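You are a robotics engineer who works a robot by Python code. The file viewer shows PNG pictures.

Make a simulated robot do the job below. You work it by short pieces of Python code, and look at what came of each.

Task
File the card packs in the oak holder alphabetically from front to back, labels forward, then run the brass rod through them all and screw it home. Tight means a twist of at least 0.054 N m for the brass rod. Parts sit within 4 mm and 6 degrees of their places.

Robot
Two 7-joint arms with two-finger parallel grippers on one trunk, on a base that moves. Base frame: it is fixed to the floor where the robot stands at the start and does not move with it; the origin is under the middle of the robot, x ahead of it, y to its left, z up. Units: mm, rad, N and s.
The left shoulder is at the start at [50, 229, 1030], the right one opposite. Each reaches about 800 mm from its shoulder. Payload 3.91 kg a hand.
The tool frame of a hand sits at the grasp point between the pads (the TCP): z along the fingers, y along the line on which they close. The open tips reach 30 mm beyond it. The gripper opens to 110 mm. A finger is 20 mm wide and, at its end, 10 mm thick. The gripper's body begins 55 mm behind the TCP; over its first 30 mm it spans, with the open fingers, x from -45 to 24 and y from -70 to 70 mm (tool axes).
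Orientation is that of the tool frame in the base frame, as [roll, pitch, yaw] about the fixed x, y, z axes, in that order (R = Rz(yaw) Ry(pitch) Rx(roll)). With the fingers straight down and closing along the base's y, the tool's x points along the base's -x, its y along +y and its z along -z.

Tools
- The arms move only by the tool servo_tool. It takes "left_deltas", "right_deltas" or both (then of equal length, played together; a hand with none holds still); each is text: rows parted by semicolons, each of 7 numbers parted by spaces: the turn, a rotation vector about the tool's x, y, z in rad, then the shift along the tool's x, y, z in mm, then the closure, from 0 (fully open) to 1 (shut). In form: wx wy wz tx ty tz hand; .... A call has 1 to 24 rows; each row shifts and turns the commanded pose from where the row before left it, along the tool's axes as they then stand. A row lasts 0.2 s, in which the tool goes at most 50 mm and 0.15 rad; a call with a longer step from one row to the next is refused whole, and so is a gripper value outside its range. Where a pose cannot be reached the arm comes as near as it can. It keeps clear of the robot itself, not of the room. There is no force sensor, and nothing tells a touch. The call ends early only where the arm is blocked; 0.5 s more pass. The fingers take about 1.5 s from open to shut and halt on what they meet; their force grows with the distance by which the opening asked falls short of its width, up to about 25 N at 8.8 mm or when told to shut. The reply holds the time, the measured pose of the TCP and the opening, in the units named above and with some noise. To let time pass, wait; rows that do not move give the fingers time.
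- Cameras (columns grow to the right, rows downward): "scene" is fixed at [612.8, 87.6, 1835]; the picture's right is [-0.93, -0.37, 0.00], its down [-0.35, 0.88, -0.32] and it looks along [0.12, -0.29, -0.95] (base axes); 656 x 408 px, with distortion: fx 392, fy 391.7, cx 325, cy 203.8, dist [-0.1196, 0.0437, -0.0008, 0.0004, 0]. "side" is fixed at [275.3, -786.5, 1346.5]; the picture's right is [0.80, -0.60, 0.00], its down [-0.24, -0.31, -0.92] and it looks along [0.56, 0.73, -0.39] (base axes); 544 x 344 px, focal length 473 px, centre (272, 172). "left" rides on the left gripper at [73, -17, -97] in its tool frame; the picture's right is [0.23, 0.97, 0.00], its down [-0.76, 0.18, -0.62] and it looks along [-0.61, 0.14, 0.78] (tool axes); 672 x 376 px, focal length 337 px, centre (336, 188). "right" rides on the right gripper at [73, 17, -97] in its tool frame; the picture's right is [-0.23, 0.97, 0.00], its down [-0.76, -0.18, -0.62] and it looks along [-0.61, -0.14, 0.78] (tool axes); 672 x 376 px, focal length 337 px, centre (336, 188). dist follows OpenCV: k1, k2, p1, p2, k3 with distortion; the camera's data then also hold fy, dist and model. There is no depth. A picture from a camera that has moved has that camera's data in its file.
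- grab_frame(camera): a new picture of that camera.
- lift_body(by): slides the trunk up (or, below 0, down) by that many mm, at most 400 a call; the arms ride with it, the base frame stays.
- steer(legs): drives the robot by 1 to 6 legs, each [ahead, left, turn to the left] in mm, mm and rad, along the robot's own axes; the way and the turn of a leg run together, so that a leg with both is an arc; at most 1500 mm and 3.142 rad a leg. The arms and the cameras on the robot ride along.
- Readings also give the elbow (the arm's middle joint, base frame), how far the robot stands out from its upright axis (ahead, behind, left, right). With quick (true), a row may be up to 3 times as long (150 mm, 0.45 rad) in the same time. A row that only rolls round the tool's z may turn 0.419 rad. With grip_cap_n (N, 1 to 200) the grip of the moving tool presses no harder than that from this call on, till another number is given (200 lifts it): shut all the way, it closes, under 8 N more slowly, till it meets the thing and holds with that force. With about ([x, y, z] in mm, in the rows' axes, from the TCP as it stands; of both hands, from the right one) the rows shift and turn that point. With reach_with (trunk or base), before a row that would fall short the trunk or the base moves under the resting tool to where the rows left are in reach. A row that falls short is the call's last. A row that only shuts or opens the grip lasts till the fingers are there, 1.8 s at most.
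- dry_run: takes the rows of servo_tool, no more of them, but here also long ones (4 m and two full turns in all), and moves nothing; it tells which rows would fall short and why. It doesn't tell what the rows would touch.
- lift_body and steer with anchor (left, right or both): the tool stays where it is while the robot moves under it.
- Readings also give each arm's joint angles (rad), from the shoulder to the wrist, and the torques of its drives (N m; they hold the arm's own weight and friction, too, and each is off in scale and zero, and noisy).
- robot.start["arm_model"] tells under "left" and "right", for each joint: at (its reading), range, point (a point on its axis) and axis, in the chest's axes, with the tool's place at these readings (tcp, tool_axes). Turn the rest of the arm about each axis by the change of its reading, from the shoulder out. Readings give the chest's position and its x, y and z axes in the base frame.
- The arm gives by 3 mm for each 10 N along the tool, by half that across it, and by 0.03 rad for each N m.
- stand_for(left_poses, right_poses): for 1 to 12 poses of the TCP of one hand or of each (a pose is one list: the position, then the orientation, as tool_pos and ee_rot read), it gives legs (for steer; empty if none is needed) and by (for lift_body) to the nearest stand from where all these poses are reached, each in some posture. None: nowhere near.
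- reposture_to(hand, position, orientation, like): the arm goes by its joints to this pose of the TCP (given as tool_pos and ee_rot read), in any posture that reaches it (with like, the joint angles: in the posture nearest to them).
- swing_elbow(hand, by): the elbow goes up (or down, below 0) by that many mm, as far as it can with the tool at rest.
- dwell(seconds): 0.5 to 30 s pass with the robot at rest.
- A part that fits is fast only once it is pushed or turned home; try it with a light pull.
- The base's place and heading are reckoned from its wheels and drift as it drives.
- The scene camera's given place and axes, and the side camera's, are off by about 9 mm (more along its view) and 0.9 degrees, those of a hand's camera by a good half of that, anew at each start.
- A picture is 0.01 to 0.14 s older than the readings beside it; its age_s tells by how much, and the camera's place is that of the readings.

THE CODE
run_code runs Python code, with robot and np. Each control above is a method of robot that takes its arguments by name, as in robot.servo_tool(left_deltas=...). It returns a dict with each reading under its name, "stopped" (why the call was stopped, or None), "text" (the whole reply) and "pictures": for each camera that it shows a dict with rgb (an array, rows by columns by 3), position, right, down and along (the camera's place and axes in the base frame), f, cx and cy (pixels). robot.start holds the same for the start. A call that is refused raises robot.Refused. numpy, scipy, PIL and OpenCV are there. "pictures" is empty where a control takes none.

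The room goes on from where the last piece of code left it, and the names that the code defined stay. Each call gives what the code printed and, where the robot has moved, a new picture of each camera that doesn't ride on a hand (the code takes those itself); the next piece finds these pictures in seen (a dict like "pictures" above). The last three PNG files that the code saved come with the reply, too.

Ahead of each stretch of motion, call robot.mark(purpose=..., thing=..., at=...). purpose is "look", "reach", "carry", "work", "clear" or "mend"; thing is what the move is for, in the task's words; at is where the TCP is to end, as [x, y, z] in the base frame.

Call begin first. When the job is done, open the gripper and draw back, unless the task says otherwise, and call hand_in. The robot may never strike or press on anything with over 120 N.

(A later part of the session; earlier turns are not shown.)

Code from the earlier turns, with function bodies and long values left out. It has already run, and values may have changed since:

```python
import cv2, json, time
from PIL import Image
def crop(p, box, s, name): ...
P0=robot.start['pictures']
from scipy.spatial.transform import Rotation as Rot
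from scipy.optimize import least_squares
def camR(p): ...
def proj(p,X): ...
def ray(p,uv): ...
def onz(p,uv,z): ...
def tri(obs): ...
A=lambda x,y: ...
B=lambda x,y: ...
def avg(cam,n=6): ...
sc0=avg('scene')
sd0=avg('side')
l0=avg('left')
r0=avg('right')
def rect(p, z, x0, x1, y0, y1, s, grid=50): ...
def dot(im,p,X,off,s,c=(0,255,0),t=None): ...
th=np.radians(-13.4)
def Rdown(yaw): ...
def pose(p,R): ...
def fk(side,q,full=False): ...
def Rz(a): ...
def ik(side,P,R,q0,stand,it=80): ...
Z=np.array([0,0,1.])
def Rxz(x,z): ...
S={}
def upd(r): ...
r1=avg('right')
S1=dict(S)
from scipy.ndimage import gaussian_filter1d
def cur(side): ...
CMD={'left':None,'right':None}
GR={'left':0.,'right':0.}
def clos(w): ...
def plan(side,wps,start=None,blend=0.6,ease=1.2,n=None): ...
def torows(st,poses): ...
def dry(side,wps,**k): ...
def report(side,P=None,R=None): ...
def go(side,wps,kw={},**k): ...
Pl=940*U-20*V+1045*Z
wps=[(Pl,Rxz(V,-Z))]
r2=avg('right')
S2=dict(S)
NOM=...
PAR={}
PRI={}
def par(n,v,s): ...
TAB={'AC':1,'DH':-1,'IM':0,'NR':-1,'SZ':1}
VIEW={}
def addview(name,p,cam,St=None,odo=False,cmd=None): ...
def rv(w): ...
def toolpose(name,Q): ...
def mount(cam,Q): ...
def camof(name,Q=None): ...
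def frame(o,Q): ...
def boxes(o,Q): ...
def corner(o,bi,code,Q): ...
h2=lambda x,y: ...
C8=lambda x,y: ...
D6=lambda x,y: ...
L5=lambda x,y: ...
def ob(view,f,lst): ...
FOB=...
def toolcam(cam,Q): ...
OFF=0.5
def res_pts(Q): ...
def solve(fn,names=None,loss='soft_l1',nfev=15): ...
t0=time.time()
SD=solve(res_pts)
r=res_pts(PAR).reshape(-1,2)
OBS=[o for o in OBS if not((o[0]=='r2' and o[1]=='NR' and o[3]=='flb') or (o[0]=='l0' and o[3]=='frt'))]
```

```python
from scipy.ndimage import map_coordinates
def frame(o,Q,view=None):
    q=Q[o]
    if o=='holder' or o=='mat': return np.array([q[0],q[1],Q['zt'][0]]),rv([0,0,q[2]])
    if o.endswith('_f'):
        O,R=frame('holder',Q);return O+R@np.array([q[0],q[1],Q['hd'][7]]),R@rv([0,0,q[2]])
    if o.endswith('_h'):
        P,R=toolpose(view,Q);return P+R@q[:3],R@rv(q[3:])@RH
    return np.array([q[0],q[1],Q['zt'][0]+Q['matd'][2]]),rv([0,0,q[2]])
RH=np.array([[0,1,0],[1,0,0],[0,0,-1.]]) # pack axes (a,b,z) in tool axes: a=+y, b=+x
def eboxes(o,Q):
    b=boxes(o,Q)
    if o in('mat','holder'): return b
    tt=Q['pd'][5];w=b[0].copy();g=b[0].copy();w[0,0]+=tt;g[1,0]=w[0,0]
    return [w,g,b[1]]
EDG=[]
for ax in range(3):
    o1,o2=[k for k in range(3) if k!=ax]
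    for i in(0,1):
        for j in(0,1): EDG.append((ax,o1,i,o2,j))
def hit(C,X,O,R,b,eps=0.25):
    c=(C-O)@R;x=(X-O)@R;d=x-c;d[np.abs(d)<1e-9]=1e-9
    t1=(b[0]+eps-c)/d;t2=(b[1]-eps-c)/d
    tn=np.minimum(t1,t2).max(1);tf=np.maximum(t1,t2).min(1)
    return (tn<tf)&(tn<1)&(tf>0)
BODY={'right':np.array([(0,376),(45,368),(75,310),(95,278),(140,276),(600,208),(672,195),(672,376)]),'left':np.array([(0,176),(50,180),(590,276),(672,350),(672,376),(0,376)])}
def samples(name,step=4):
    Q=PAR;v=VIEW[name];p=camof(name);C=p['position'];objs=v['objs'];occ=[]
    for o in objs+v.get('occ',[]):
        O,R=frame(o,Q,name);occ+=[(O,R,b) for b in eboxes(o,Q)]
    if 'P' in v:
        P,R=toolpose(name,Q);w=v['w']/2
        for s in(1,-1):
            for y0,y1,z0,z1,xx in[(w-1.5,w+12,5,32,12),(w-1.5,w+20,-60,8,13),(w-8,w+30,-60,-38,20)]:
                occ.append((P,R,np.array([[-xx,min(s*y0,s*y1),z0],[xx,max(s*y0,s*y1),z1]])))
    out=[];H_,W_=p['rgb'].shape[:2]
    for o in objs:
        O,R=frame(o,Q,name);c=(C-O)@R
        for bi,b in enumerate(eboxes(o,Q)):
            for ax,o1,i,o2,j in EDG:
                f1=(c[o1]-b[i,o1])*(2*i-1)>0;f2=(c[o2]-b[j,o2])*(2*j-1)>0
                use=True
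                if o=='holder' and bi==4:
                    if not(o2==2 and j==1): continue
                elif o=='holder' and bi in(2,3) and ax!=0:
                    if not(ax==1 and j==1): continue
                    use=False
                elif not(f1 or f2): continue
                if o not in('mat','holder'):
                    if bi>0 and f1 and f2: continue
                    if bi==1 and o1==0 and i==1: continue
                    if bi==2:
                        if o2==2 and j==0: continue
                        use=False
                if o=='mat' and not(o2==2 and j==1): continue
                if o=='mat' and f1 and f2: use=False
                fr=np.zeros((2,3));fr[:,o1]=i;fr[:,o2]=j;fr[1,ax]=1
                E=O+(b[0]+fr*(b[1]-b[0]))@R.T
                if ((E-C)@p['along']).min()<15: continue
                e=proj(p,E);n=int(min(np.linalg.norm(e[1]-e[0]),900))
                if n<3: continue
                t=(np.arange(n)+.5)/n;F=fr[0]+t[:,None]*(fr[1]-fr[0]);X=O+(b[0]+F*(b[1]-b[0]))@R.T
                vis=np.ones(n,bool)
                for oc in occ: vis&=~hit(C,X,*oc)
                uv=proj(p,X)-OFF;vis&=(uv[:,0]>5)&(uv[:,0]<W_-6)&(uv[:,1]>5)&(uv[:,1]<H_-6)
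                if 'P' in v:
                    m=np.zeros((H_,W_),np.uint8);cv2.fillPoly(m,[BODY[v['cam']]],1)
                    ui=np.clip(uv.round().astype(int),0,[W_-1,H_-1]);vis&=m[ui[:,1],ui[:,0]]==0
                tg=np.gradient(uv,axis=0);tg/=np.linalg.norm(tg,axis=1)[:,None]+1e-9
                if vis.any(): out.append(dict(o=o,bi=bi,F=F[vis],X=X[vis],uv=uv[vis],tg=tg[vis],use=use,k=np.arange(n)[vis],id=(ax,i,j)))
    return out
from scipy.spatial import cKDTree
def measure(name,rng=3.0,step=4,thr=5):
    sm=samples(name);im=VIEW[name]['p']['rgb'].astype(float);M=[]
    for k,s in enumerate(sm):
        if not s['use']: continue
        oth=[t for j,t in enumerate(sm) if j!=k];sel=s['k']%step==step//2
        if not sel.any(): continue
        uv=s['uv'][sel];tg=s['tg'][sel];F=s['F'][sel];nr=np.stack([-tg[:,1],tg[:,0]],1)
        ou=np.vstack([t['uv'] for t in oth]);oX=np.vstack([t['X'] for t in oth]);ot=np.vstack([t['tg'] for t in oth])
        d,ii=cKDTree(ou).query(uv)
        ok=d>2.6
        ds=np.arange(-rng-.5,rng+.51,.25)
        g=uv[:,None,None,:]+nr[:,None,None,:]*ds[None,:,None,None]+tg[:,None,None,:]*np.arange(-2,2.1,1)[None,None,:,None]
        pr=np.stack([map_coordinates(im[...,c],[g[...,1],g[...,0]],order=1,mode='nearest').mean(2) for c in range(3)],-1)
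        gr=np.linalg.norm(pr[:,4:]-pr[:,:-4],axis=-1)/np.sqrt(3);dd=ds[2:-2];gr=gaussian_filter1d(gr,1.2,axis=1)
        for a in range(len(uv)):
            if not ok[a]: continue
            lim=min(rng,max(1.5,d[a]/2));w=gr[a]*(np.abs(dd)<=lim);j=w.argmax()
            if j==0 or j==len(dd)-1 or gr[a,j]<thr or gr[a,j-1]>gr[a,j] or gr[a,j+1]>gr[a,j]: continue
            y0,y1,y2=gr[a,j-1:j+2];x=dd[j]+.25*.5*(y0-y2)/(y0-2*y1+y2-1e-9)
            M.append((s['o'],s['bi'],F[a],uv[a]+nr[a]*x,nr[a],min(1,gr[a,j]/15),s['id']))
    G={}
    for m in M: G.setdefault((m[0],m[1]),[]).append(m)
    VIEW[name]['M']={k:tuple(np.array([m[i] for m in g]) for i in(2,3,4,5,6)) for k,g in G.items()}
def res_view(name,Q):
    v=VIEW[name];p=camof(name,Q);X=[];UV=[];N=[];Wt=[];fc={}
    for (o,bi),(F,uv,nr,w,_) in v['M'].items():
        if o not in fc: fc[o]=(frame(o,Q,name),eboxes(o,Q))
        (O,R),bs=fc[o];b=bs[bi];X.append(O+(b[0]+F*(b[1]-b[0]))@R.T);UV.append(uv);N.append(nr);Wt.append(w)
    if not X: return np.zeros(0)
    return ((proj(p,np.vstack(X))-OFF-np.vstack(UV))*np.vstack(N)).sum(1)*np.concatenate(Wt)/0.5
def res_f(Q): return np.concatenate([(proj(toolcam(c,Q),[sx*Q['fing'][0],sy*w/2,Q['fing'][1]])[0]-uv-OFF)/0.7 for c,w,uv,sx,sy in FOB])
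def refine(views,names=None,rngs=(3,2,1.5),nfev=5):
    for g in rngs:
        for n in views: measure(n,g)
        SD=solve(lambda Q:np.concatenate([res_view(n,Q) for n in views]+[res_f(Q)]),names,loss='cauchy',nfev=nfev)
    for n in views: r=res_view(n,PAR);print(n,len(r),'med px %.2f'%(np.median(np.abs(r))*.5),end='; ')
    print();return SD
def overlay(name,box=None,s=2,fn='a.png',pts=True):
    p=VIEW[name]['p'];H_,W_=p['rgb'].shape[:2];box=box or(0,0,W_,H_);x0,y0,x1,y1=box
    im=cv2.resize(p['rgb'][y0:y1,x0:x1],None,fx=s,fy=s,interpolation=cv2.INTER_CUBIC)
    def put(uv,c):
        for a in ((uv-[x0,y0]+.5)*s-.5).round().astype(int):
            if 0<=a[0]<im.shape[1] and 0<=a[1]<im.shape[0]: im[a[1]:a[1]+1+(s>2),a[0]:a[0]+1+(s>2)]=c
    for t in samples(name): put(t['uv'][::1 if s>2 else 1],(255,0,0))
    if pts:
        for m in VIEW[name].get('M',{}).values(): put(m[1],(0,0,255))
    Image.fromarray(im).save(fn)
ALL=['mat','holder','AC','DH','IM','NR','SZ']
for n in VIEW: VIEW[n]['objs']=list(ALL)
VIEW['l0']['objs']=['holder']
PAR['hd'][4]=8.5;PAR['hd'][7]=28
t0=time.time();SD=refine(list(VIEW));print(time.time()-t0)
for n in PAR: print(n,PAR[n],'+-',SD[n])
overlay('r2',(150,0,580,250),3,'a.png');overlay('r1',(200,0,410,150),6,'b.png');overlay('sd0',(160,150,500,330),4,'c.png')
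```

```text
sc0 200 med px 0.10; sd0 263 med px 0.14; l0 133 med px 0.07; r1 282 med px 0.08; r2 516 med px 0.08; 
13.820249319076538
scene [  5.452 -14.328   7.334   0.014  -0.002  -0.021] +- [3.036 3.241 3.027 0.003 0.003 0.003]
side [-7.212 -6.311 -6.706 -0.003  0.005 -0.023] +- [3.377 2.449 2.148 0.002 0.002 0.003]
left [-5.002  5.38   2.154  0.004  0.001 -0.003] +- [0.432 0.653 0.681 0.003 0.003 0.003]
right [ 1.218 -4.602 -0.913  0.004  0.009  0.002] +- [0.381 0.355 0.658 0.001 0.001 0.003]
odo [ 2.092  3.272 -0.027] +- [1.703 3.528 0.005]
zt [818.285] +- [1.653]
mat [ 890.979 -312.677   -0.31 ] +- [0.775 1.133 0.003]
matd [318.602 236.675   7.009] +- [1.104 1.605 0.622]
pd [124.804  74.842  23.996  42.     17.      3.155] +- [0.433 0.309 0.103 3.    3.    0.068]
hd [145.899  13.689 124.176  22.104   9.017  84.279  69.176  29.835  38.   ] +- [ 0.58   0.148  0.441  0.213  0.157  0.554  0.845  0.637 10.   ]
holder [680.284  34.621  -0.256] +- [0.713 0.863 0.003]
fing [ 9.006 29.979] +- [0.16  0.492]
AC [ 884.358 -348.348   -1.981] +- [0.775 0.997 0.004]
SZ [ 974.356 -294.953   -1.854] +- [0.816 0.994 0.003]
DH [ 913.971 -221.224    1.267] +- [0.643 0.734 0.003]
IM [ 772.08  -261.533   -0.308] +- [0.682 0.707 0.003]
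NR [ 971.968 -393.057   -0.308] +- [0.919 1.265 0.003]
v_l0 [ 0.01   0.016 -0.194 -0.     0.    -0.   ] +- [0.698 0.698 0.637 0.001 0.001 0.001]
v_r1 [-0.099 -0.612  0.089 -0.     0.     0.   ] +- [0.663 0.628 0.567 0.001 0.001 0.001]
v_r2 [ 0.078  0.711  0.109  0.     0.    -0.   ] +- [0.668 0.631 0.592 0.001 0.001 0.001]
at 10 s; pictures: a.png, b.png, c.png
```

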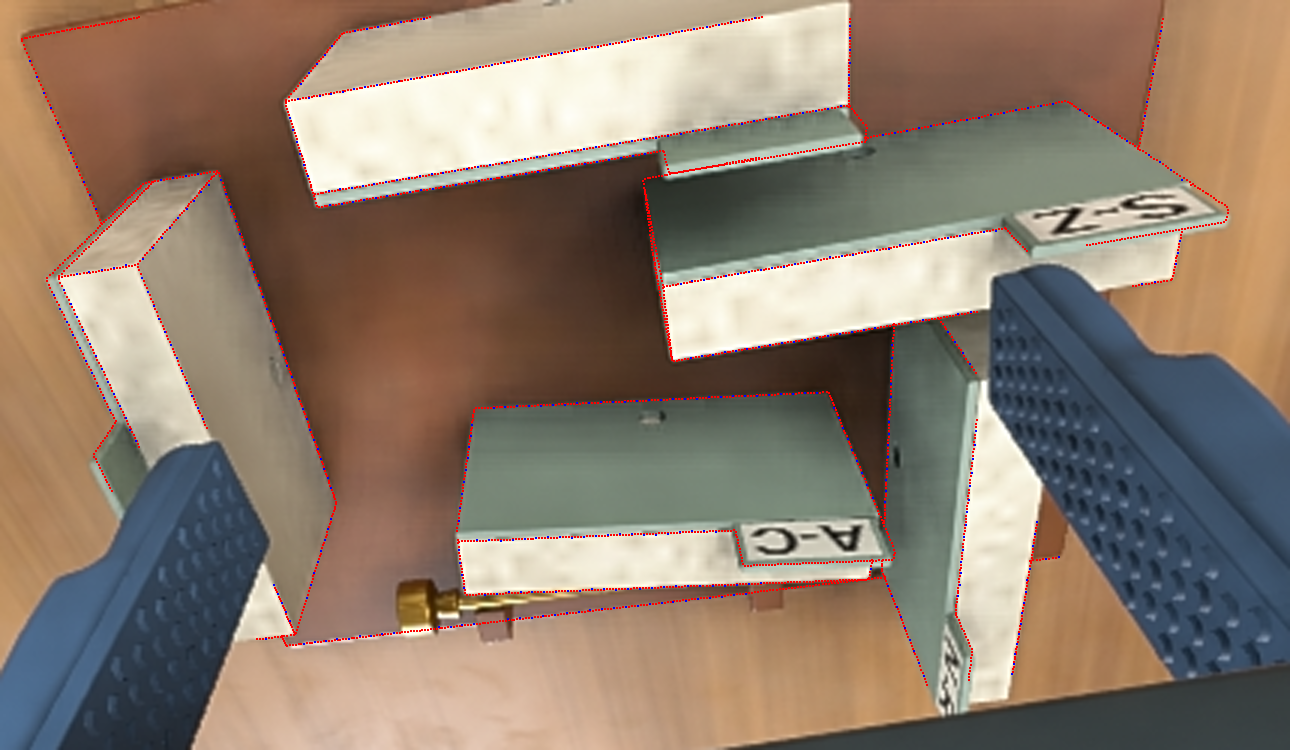

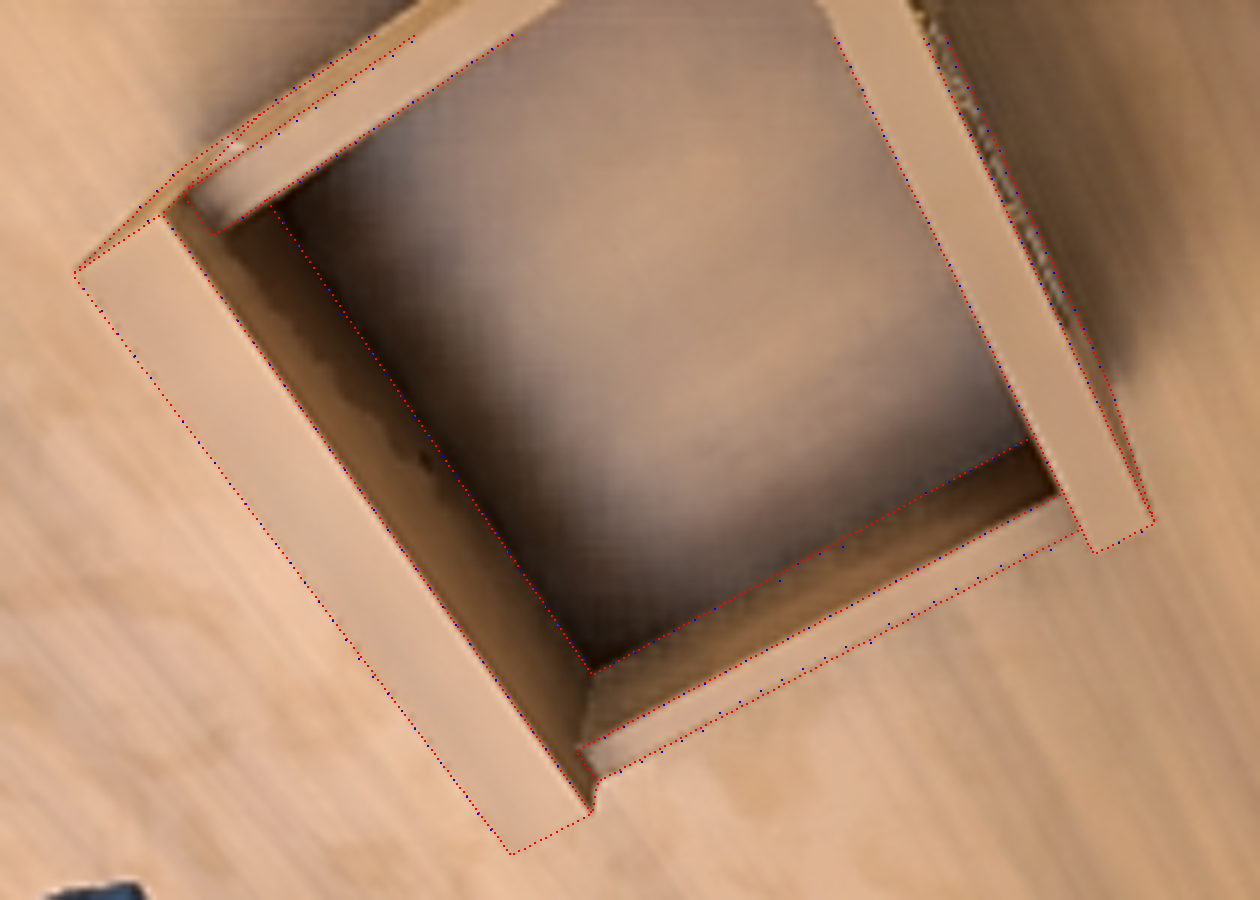

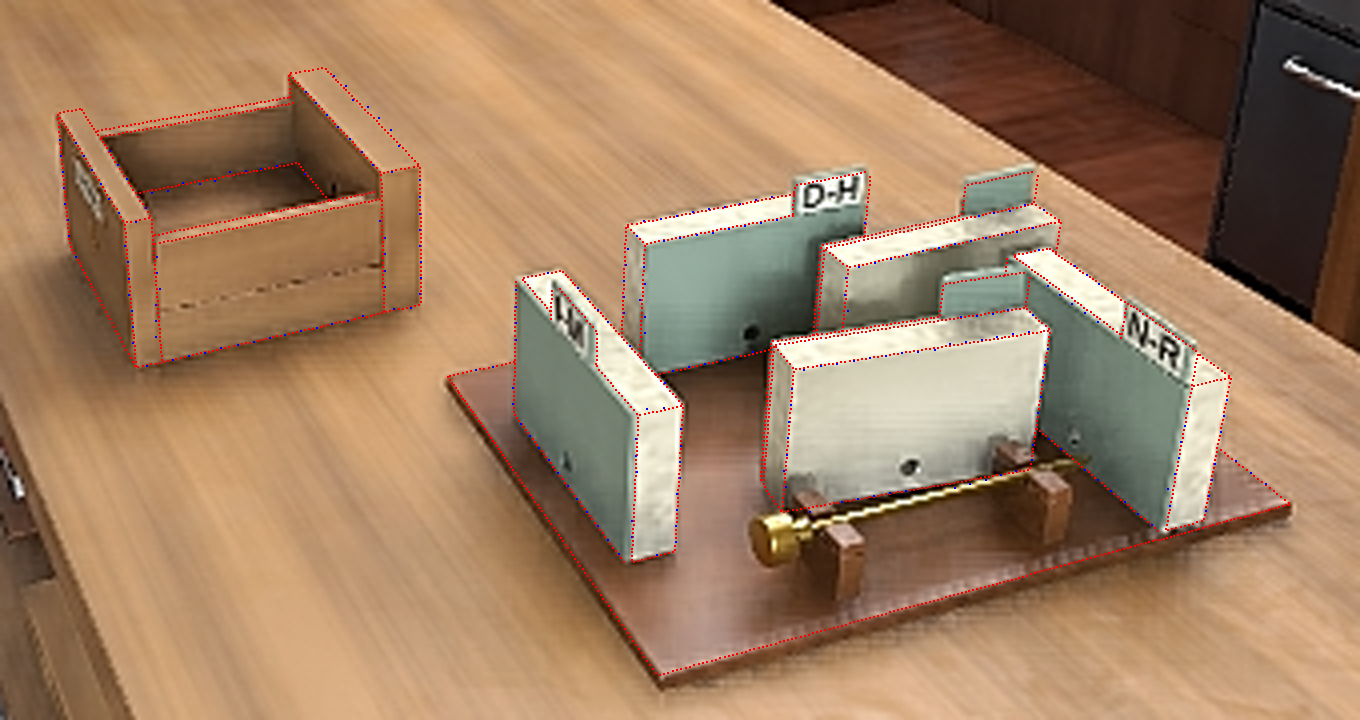

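```python
par('pd',[125,75,24,42,19,3],[.15,.15,.1,.5,.5,.1]);par('fing',[9,30],[.1,.3])
def rgrasp(o):
    O,R=frame(o,PAR);return O,R@RH.T
def snap(name,side='right',objs=None,occ=None):
    addview(name,avg(side),side,dict(S),cmd=None);VIEW[name]['objs']=list(objs if objs is not None else NOW);VIEW[name]['occ']=occ or []
    VIEW[name]['cmd']=CMD[side]
    print(name,'meas-cmd',VIEW[name]['P']-CMD[side][0],Rot.from_matrix(VIEW[name]['R']@CMD[side][1].T).as_rotvec())
NOW=list(ALL)
O,Rg=rgrasp('AC');Pp=O+Z*(75+30+32)
wps=[(Pp,Rg,clos(52))]
dry('right',wps,start=CMD['right'])
robot.mark(purpose='reach',thing='A-C card pack',at=(O+Z*91).round().tolist())
r=go('right',wps,start=CMD['right'])
snap('r3')
overlay('r3',None,2,'a.png')
```

```text
14 rows: every row is in reach
t=13.2 right pos [ 883.2 -346.5  959.7] w 52.1 q [ 0.431  2.265 -1.203  1.625 -0.855  1.009  0.726] elbow [634.7, -415.6, 1297.8] | err [-1.158  1.848 -2.594] rot [0.003 0.001 0.002]
r3 meas-cmd [-0.416  1.509 -2.349] [0.003 0.    0.002]
at 13 s; pictures: scene, side, a.png
```

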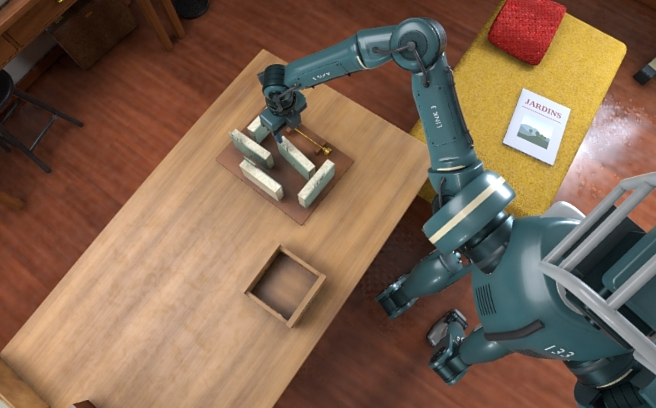

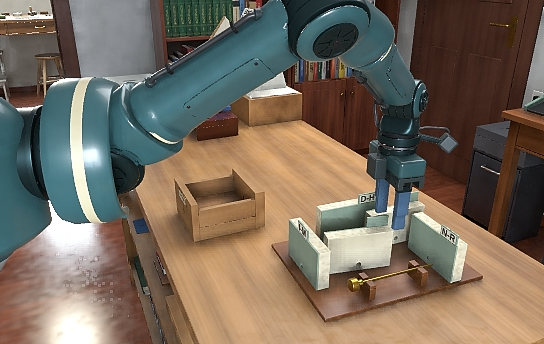

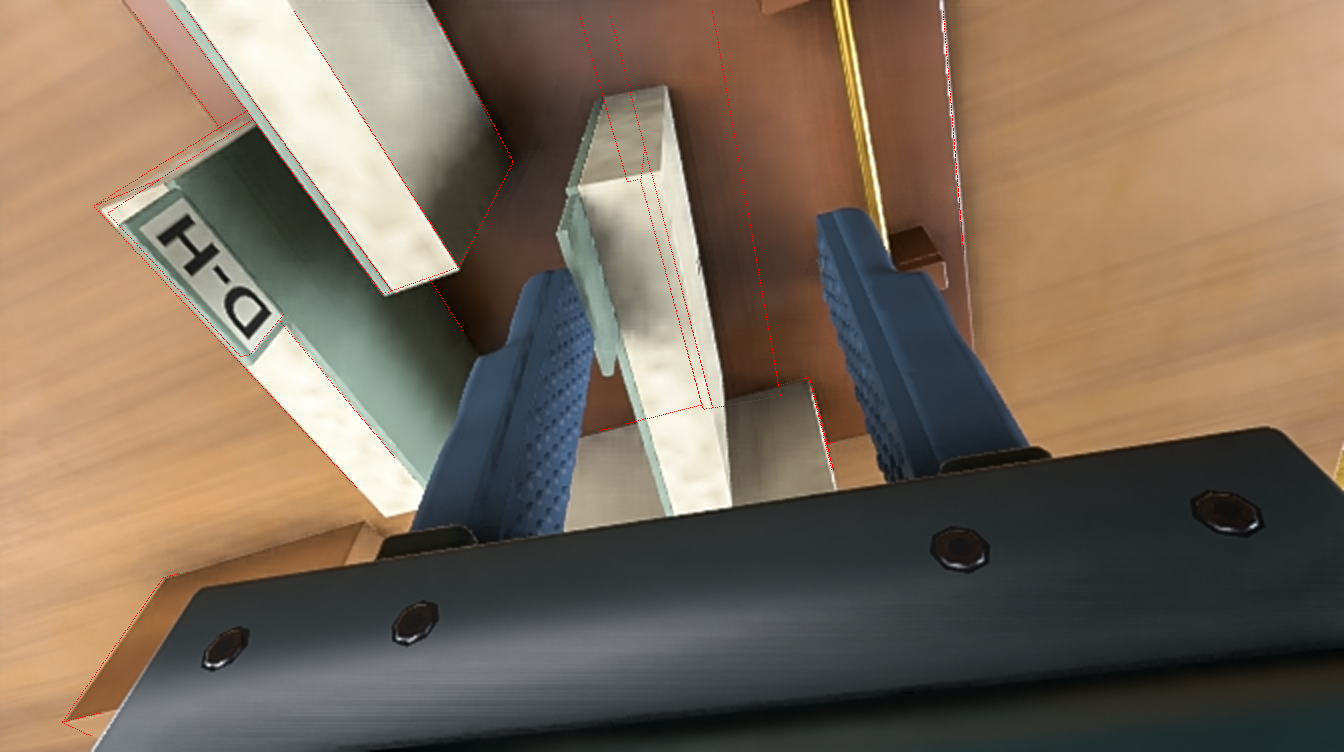

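```python
sd3=avg('side');sc3=avg('scene')
addview('sd3',sd3,'side');addview('sc3',sc3,'scene');VIEW['sd3']['objs']=list(ALL);VIEW['sc3']['objs']=list(ALL)
overlay('sd3',(280,150,480,320),6,'a.png');overlay('sc3',(210,75,360,230),7,'b.png')
P,R=toolpose('r3',PAR)
for s in(1,-1): print(proj(camof('sd3'),P+R@[0,s*26,30]), (proj(camof('sd3'),P+R@[0,s*26,30])-[280,150])*6)
print(r['text'])
crop(VIEW['r3']['p'],(230,0,500,270),4,'c.png')
```

```text
[[395.71  226.218]] [[694.258 457.311]]
[[381.618 212.217]] [[609.708 373.305]]
time_s: 13.2
left_tool_pos: [372.9, 341.3, 1257.0]
left_ee_rot: [-3.141, 0.0, -2.108]
left_width: 110.1
left_joint angles: [2.217, 0.302, -1.63, 0.983, -1.107, 2.012, -2.374]
left_joint torques: [12.99, -1.15, 5.27, -1.95, 0.07, -0.08, 0.13]
left_elbow: [119.6, 253.6, 1310.8]
right_tool_pos: [883.2, -346.5, 959.7]
right_ee_rot: [-3.139, 0.002, -0.408]
right_width: 52.1
right_joint angles: [0.431, 2.265, -1.203, 1.625, -0.855, 1.009, 0.726]
right_joint torques: [0.2, 12.09, 3.88, -3.28, 0.05, 0.02, 0.05]
right_elbow: [634.7, -415.6, 1297.8]
right joints allow a turn about the tool's z of: [3.316, -3.84]
trunk travel left (down, up): [-349.0, 154.0]
robot x, y, heading: [228.3, -150.4, 1.033]
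stands out: [545.0, 295.0, 367.0, 763.0]
chest position: [229.6, -152.1, 1129.4]
chest axes: [[0.5118, 0.8591, 0.0], [-0.8591, 0.5118, 0.0], [0.0, 0.0, 1.0]]
at 13 s; pictures: a.png, b.png, c.png
```

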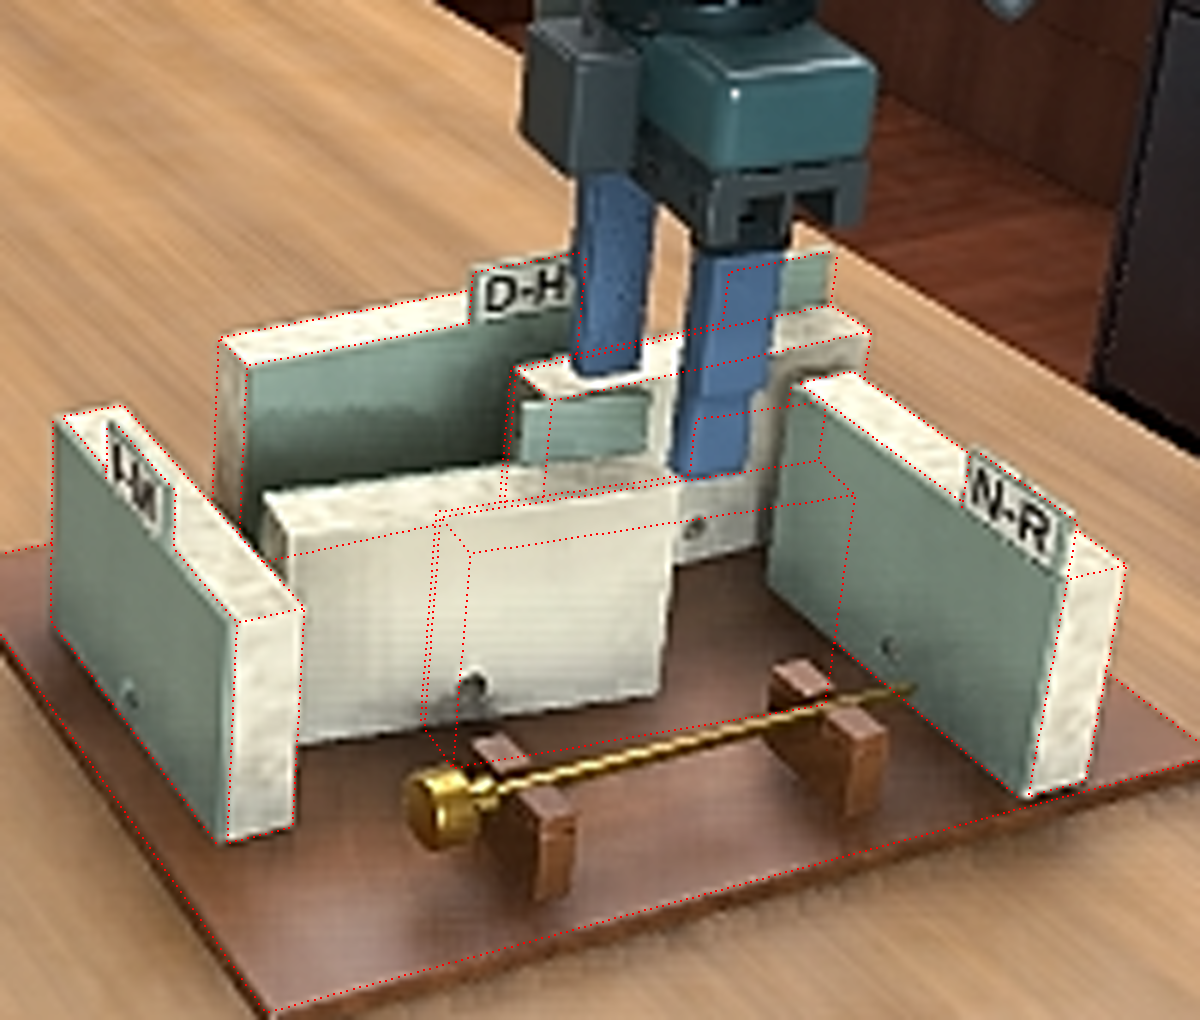

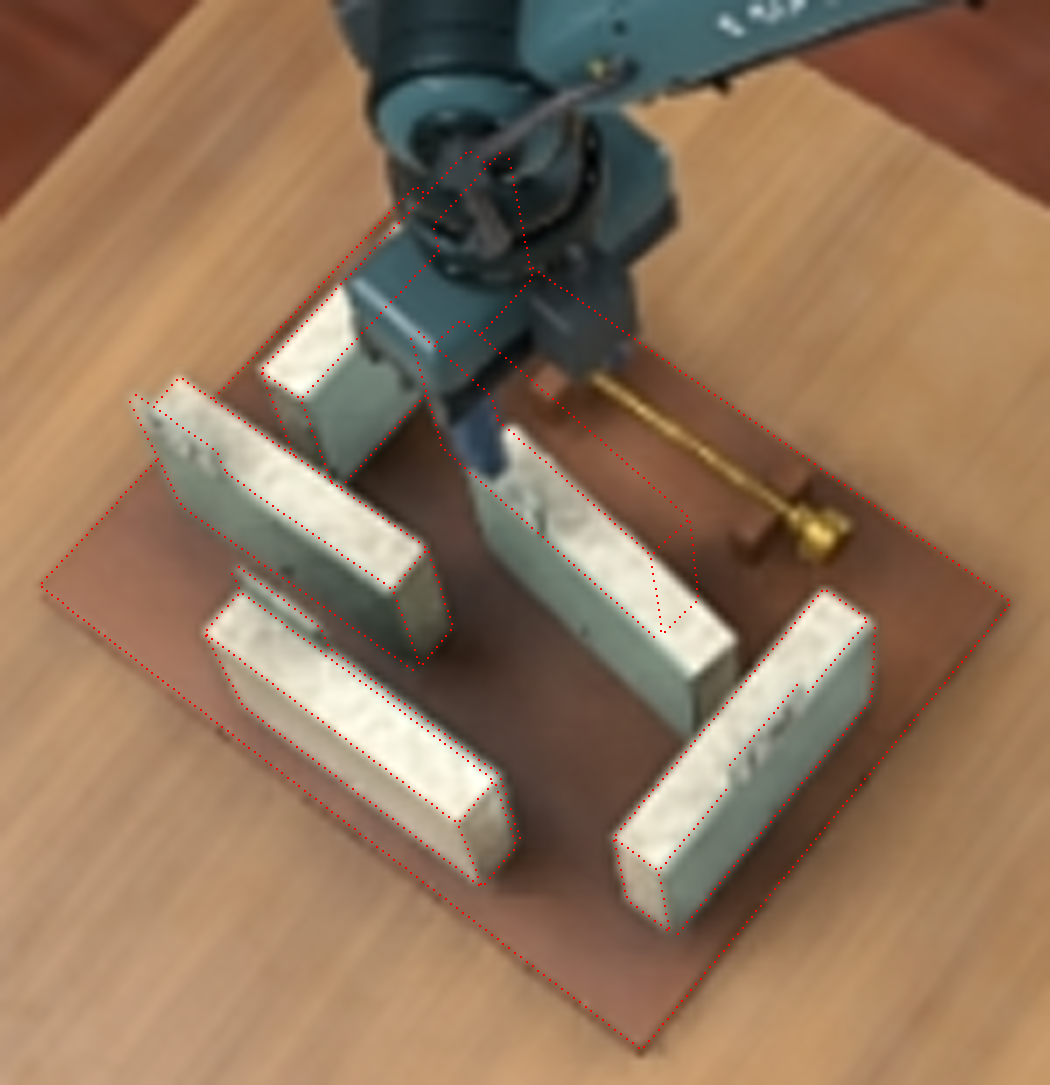

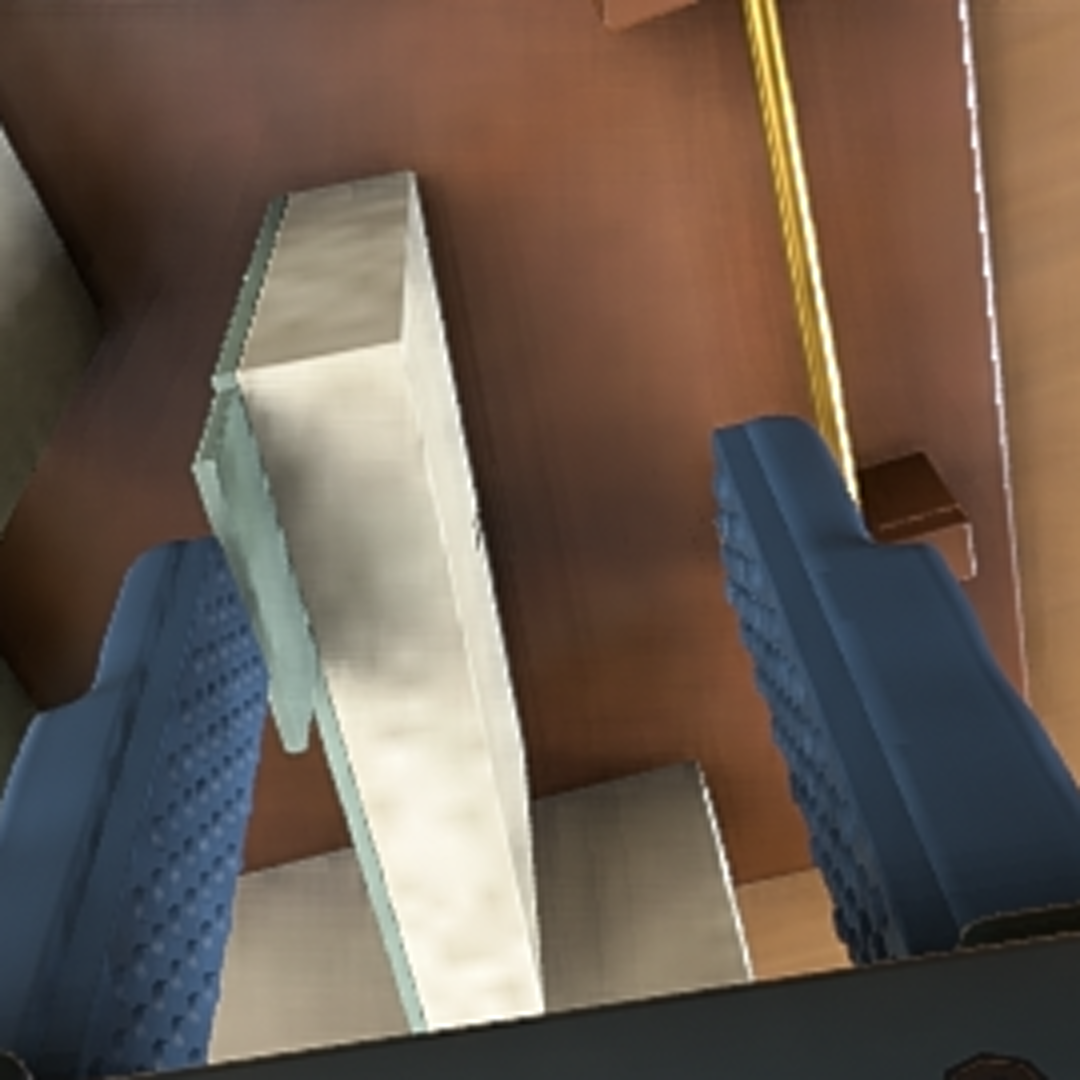

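```python
p3=camof('r3');C4=lambda x,y:(230+(x+.5)/4,(y+.5)/4)
zm=PAR['zt'][0]+PAR['matd'][2]
a=onz(p3,C4(212,381),zm+75);b=onz(p3,C4(402,342),zm+75);c=onz(p3,C4(543,1012),zm+75);print(a,b,c)
bdir=(b-c)/np.linalg.norm(b-c);cen=(a+b)/2-62.5*bdir;yaw=np.arctan2(bdir[1],bdir[0])-np.pi/2;print(cen,yaw)
par('AC2',[cen[0],cen[1],yaw],[10,10,.1])
NOW=['mat','holder','AC2','DH','IM','NR','SZ']
VIEW['r3']['objs']=list(NOW)
del VIEW['sd3'],VIEW['sc3']
SD=refine(['r3'],['v_r3','AC2'],rngs=(4,3))
SD=refine(list(VIEW),rngs=(2,1.5))
for n in PAR: print(n,PAR[n],'+-',SD[n])
overlay('r3',None,2,'a.png')
```

```text
[ 909.805 -326.252  900.294] [ 899.868 -347.912  900.294] [ 789.021 -294.628  900.294]
[ 848.506 -310.004  900.294] -2.0188776631588206
r3 559 med px 0.17; 
sc0 202 med px 0.10; sd0 264 med px 0.14; l0 133 med px 0.07; r1 285 med px 0.08; r2 513 med px 0.08; r3 532 med px 0.08; 
scene [  5.653 -13.672   8.083   0.014  -0.001  -0.021] +- [2.888 3.052 2.428 0.003 0.003 0.002]
side [-8.381 -6.234 -6.749 -0.003  0.005 -0.023] +- [2.113 1.855 2.08  0.002 0.002 0.003]
left [-5.069  5.373  2.146  0.004  0.001 -0.003] +- [0.424 0.651 0.554 0.003 0.003 0.003]
right [ 1.269 -4.462 -1.127  0.004  0.01   0.002] +- [0.354 0.313 0.552 0.001 0.001 0.002]
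odo [ 1.537  3.96  -0.027] +- [1.461 3.197 0.004]
zt [817.788] +- [0.892]
mat [ 890.757 -312.567   -0.307] +- [0.542 0.48  0.003]
matd [318.907 236.99    7.069] +- [0.386 0.362 0.452]
pd [124.927  74.977  23.971  42.     19.      3.139] +- [0.124 0.109 0.043 0.5   0.5   0.034]
hd [146.095  13.698 124.273  22.132   9.06   84.366  69.156  29.781  38.   ] +- [ 0.368  0.14   0.237  0.198  0.153  0.422  0.777  0.59  10.   ]
holder [679.824  35.08   -0.257] +- [0.669 0.66  0.003]
fing [ 8.988 29.994] +- [0.085 0.298]
AC [ 884.004 -348.217   -1.98 ] +- [0.572 0.479 0.003]
SZ [ 974.157 -294.777   -1.854] +- [0.505 0.55  0.003]
DH [ 913.601 -220.957    1.266] +- [0.445 0.469 0.002]
IM [ 771.589 -261.345   -0.308] +- [0.484 0.478 0.003]
NR [ 971.701 -392.957   -0.308] +- [0.645 0.648 0.003]
v_l0 [ 0.007  0.02  -0.199 -0.     0.    -0.   ] +- [0.698 0.698 0.63  0.001 0.001 0.001]
v_r1 [-0.352  0.011 -0.136  0.001  0.001  0.   ] +- [0.605 0.568 0.507 0.001 0.001 0.001]
v_r2 [-0.226  0.84  -0.088 -0.001  0.    -0.   ] +- [0.482 0.517 0.437 0.001 0.001 0.001]
v_r3 [ 0.56  -0.756  0.425  0.    -0.001 -0.   ] +- [0.52  0.505 0.444 0.001 0.001 0.001]
AC2 [ 849.317 -310.665   -2.017] +- [0.513 0.453 0.002]
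at 13 s; pictures: a.png
```

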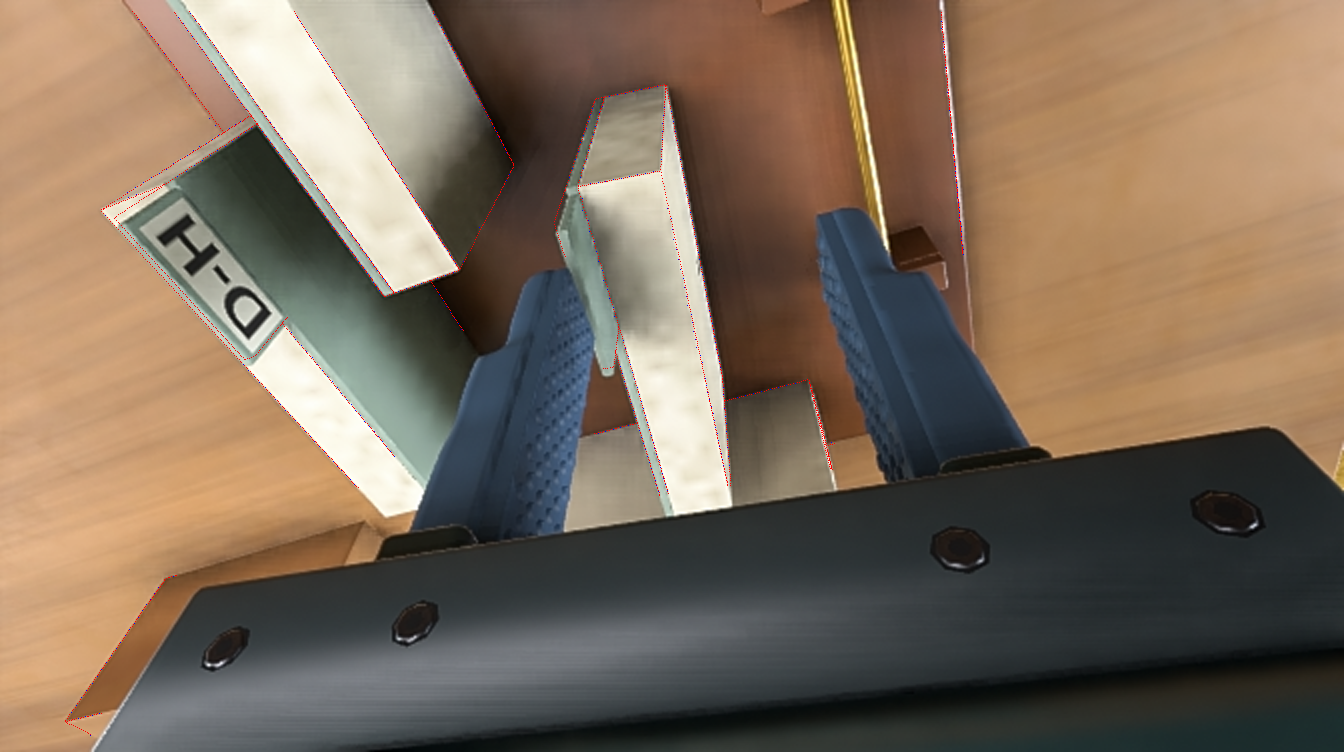

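```python
def grip(side,g,cap=None,extra=0):
    kw={} if cap is None else dict(grip_cap_n=cap)
    r=upd(robot.servo_tool(**{side+'_deltas':'; '.join(['0 0 0 0 0 0 %.4f'%g]*(1+extra))},**kw));GR[side]=g;report(side,*CMD[side]);return r
def check(name,names,rngs=(4,2.5,1.5)):
    b={n:PAR[n].copy() for n in names};SD=refine([name],['v_'+name]+names,rngs=rngs)
    for n in ['v_'+name]+names: print(' ',n,PAR[n],'+-',SD[n],'' if n not in b else 'moved %s'%(PAR[n]-b[n]))
    return {n:PAR[n]-b[n] for n in names}
O,Rg=rgrasp('AC2');st=toolpose('r3',PAR);Pg=O+Z*(75+30-14)
robot.mark(purpose='reach',thing='A-C card pack',at=Pg.round().tolist())
r=go('right',[(np.r_[O[:2],st[0][2]],Rg,None,25),(Pg,Rg,None,16)],start=st,blend=.4)
snap('r4');d=check('r4',['AC2'])
P,R=toolpose('r4',PAR);O,Ro=frame('AC2',PAR);rel=R.T@(O-P);print('pack in tool',rel)
if np.abs(rel-[0,0,91]).max()<2.5:
    r=grip('right',1.0);print(S['right_joint torques'])
overlay('r4',None,2,'a.png')
```

```text
t=14.9 right pos [ 850.3 -309.7  915.1] w 52.1 q [ 0.335  2.253 -1.189  1.813 -0.916  0.822  0.93 ] elbow [642.4, -403.3, 1303.2] | err [ 0.983  0.965 -0.757] rot [-0.001  0.003  0.002]
r4 meas-cmd [ 1.     1.064 -0.086] [-0.002  0.003  0.001]
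r4 526 med px 0.10; 
  v_r4 [-0.011 -0.308 -0.189  0.    -0.    -0.001] +- [0.05  0.051 0.04  0.    0.001 0.   ] 
  AC2 [ 848.518 -310.332   -2.018] +- [9.02  4.318 0.001] moved [-0.799  0.333 -0.001]
pack in tool [-1.259  0.852 90.73 ]
t=15.6 right pos [ 850.3 -309.9  915. ] w 23.5 q [ 0.335  2.253 -1.189  1.813 -0.916  0.822  0.93 ] elbow [641.8, -399.4, 1300.8] | err [ 0.983  0.765 -0.857] rot [-0.001  0.003 -0.   ]
[1.44, 11.64, 3.43, -2.62, -0.01, -0.05, 0.03]
at 16 s; pictures: scene, side, a.png
```

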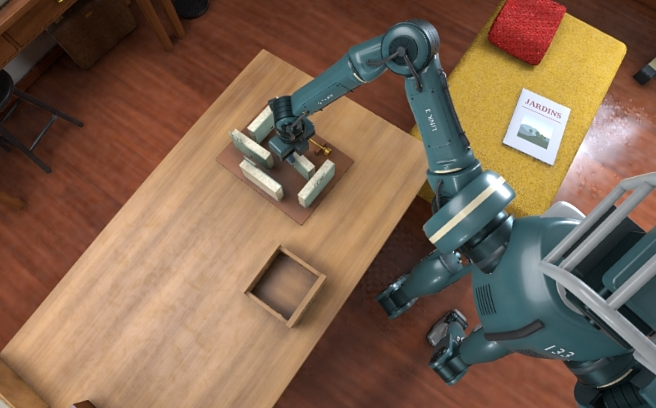

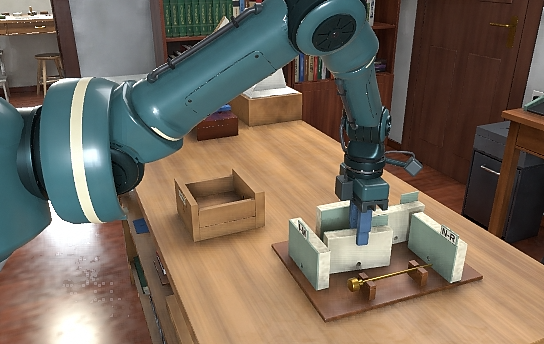

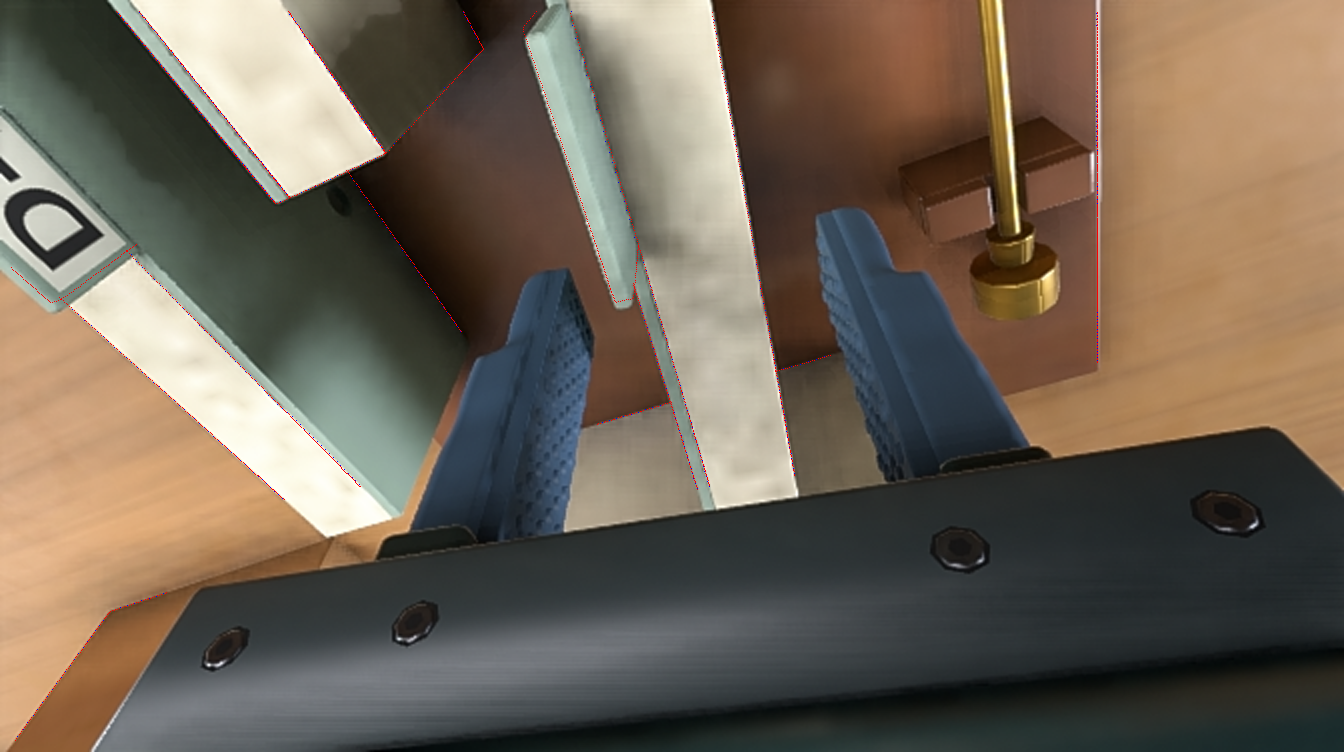

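```python
STATIC=['right','zt','holder','hd','pd','fing','mat','matd']
SD=refine(list(VIEW),rngs=(1.5,))
for n in ['right','zt','holder','hd','AC2','v_r4']: print(n,PAR[n],'+-',SD[n])
def sethold(o,view,name):
    P,R=toolpose(view,PAR);O,Ro=frame(o,PAR);rel=R.T@(O-P);w=Rot.from_matrix(R.T@Ro@RH.T).as_rotvec()
    print('in tool',rel,w);par(name,[rel[0],0,rel[2],0,w[1],0],[.2,1,.3,.01,.002,.01])
sethold('AC2','r4','AC_h')
ref=avg('right')
def tool_for(h,a,b,z,yaw=0):
    """tool pose that puts the held pack's bottom centre at holder coords a,b, height z over the holder's floor"""
    O,R=frame('holder',PAR);X=O+R@[a,b,PAR['hd'][7]+z];q=PAR[h];Rt=R@Rz(yaw)@RH.T@rv(q[3:]).T
    return X-Rt@q[:3],Rt
def inholder(h,view):
    O,R=frame('holder',PAR);X,Ro=frame(h,PAR,view);print(' pack in holder',R.T@(X-O)-[0,0,PAR['hd'][7]],Rot.from_matrix(R.T@Ro).as_rotvec())
st=toolpose('r4',PAR);Ph,Rh=tool_for('AC_h',13.7+12+4,0,62)
Pu=st[0]+st[1]@[3,0,-112]
wps=[(st[0]+st[1]@[3,0,-40],st[1],None,25),(Pu,st[1],None,36),(np.r_[Ph[:2],Pu[2]],Rh),(Ph,Rh,None,20)]
dry('right',wps,start=st)
robot.mark(purpose='carry',thing='A-C card pack',at=(Ph-62*Z).round().tolist())
r=go('right',wps,start=st)
NOW=['mat','holder','AC_h','DH','IM','NR','SZ']
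snap('r5');check('r5',['AC_h']);inholder('AC_h','r5')
overlay('r5',None,2,'a.png')
Image.fromarray(np.hstack([ref['rgb'][:270,220:480],VIEW['r5']['p']['rgb'][:270,220:480]])).resize((1300,675),Image.BICUBIC).save('b.png')
```

```text
sc0 201 med px 0.09; sd0 265 med px 0.14; l0 133 med px 0.06; r1 285 med px 0.07; r2 512 med px 0.08; r3 515 med px 0.09; r4 529 med px 0.10; 
right [ 1.371 -4.449 -1.128  0.004  0.009  0.002] +- [0.35  0.308 0.559 0.001 0.001 0.002]
zt [817.793] +- [0.796]
holder [679.811  35.195  -0.257] +- [0.659 0.643 0.003]
hd [146.094  13.691 124.259  22.137   9.062  84.478  69.244  29.888  38.   ] +- [ 0.359  0.14   0.231  0.197  0.151  0.347  0.726  0.551 10.   ]
AC2 [ 849.253 -310.579   -2.017] +- [0.468 0.393 0.002]
v_r4 [ 0.005 -0.214 -0.098 -0.     0.    -0.001] +- [0.406 0.394 0.378 0.001 0.001 0.001]
in tool [-0.45   0.802 90.744] [0.004 0.002 0.   ]
19 rows: every row is in reach
t=19.8 right pos [ 708.9   30.1 1001.8] w 23.5 q [-0.466  2.283  0.349  1.986 -1.044  1.148  0.318] elbow [706.8, -248.6, 1307.7] | err [0.2   1.828 1.376] rot [ 0.003  0.002 -0.005]
r5 meas-cmd [-0.157  1.283  1.333] [ 0.004  0.001 -0.004]
r5 232 med px 0.11; 
  v_r5 [-0.208 -0.143 -0.085  0.001  0.     0.   ] +- [0.172 0.325 0.476 0.001 0.001 0.001] 
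  AC_h [-0.45   0.076 90.853  0.     0.002  0.003] +- [0.2   0.588 0.276 0.008 0.002 0.001] moved [ 0.     0.076  0.109  0.    -0.     0.003]
 pack in holder [28.901  1.414 63.138] [ 0.004  0.003 -0.006]
at 20 s; pictures: scene, side, a.png, b.png
```

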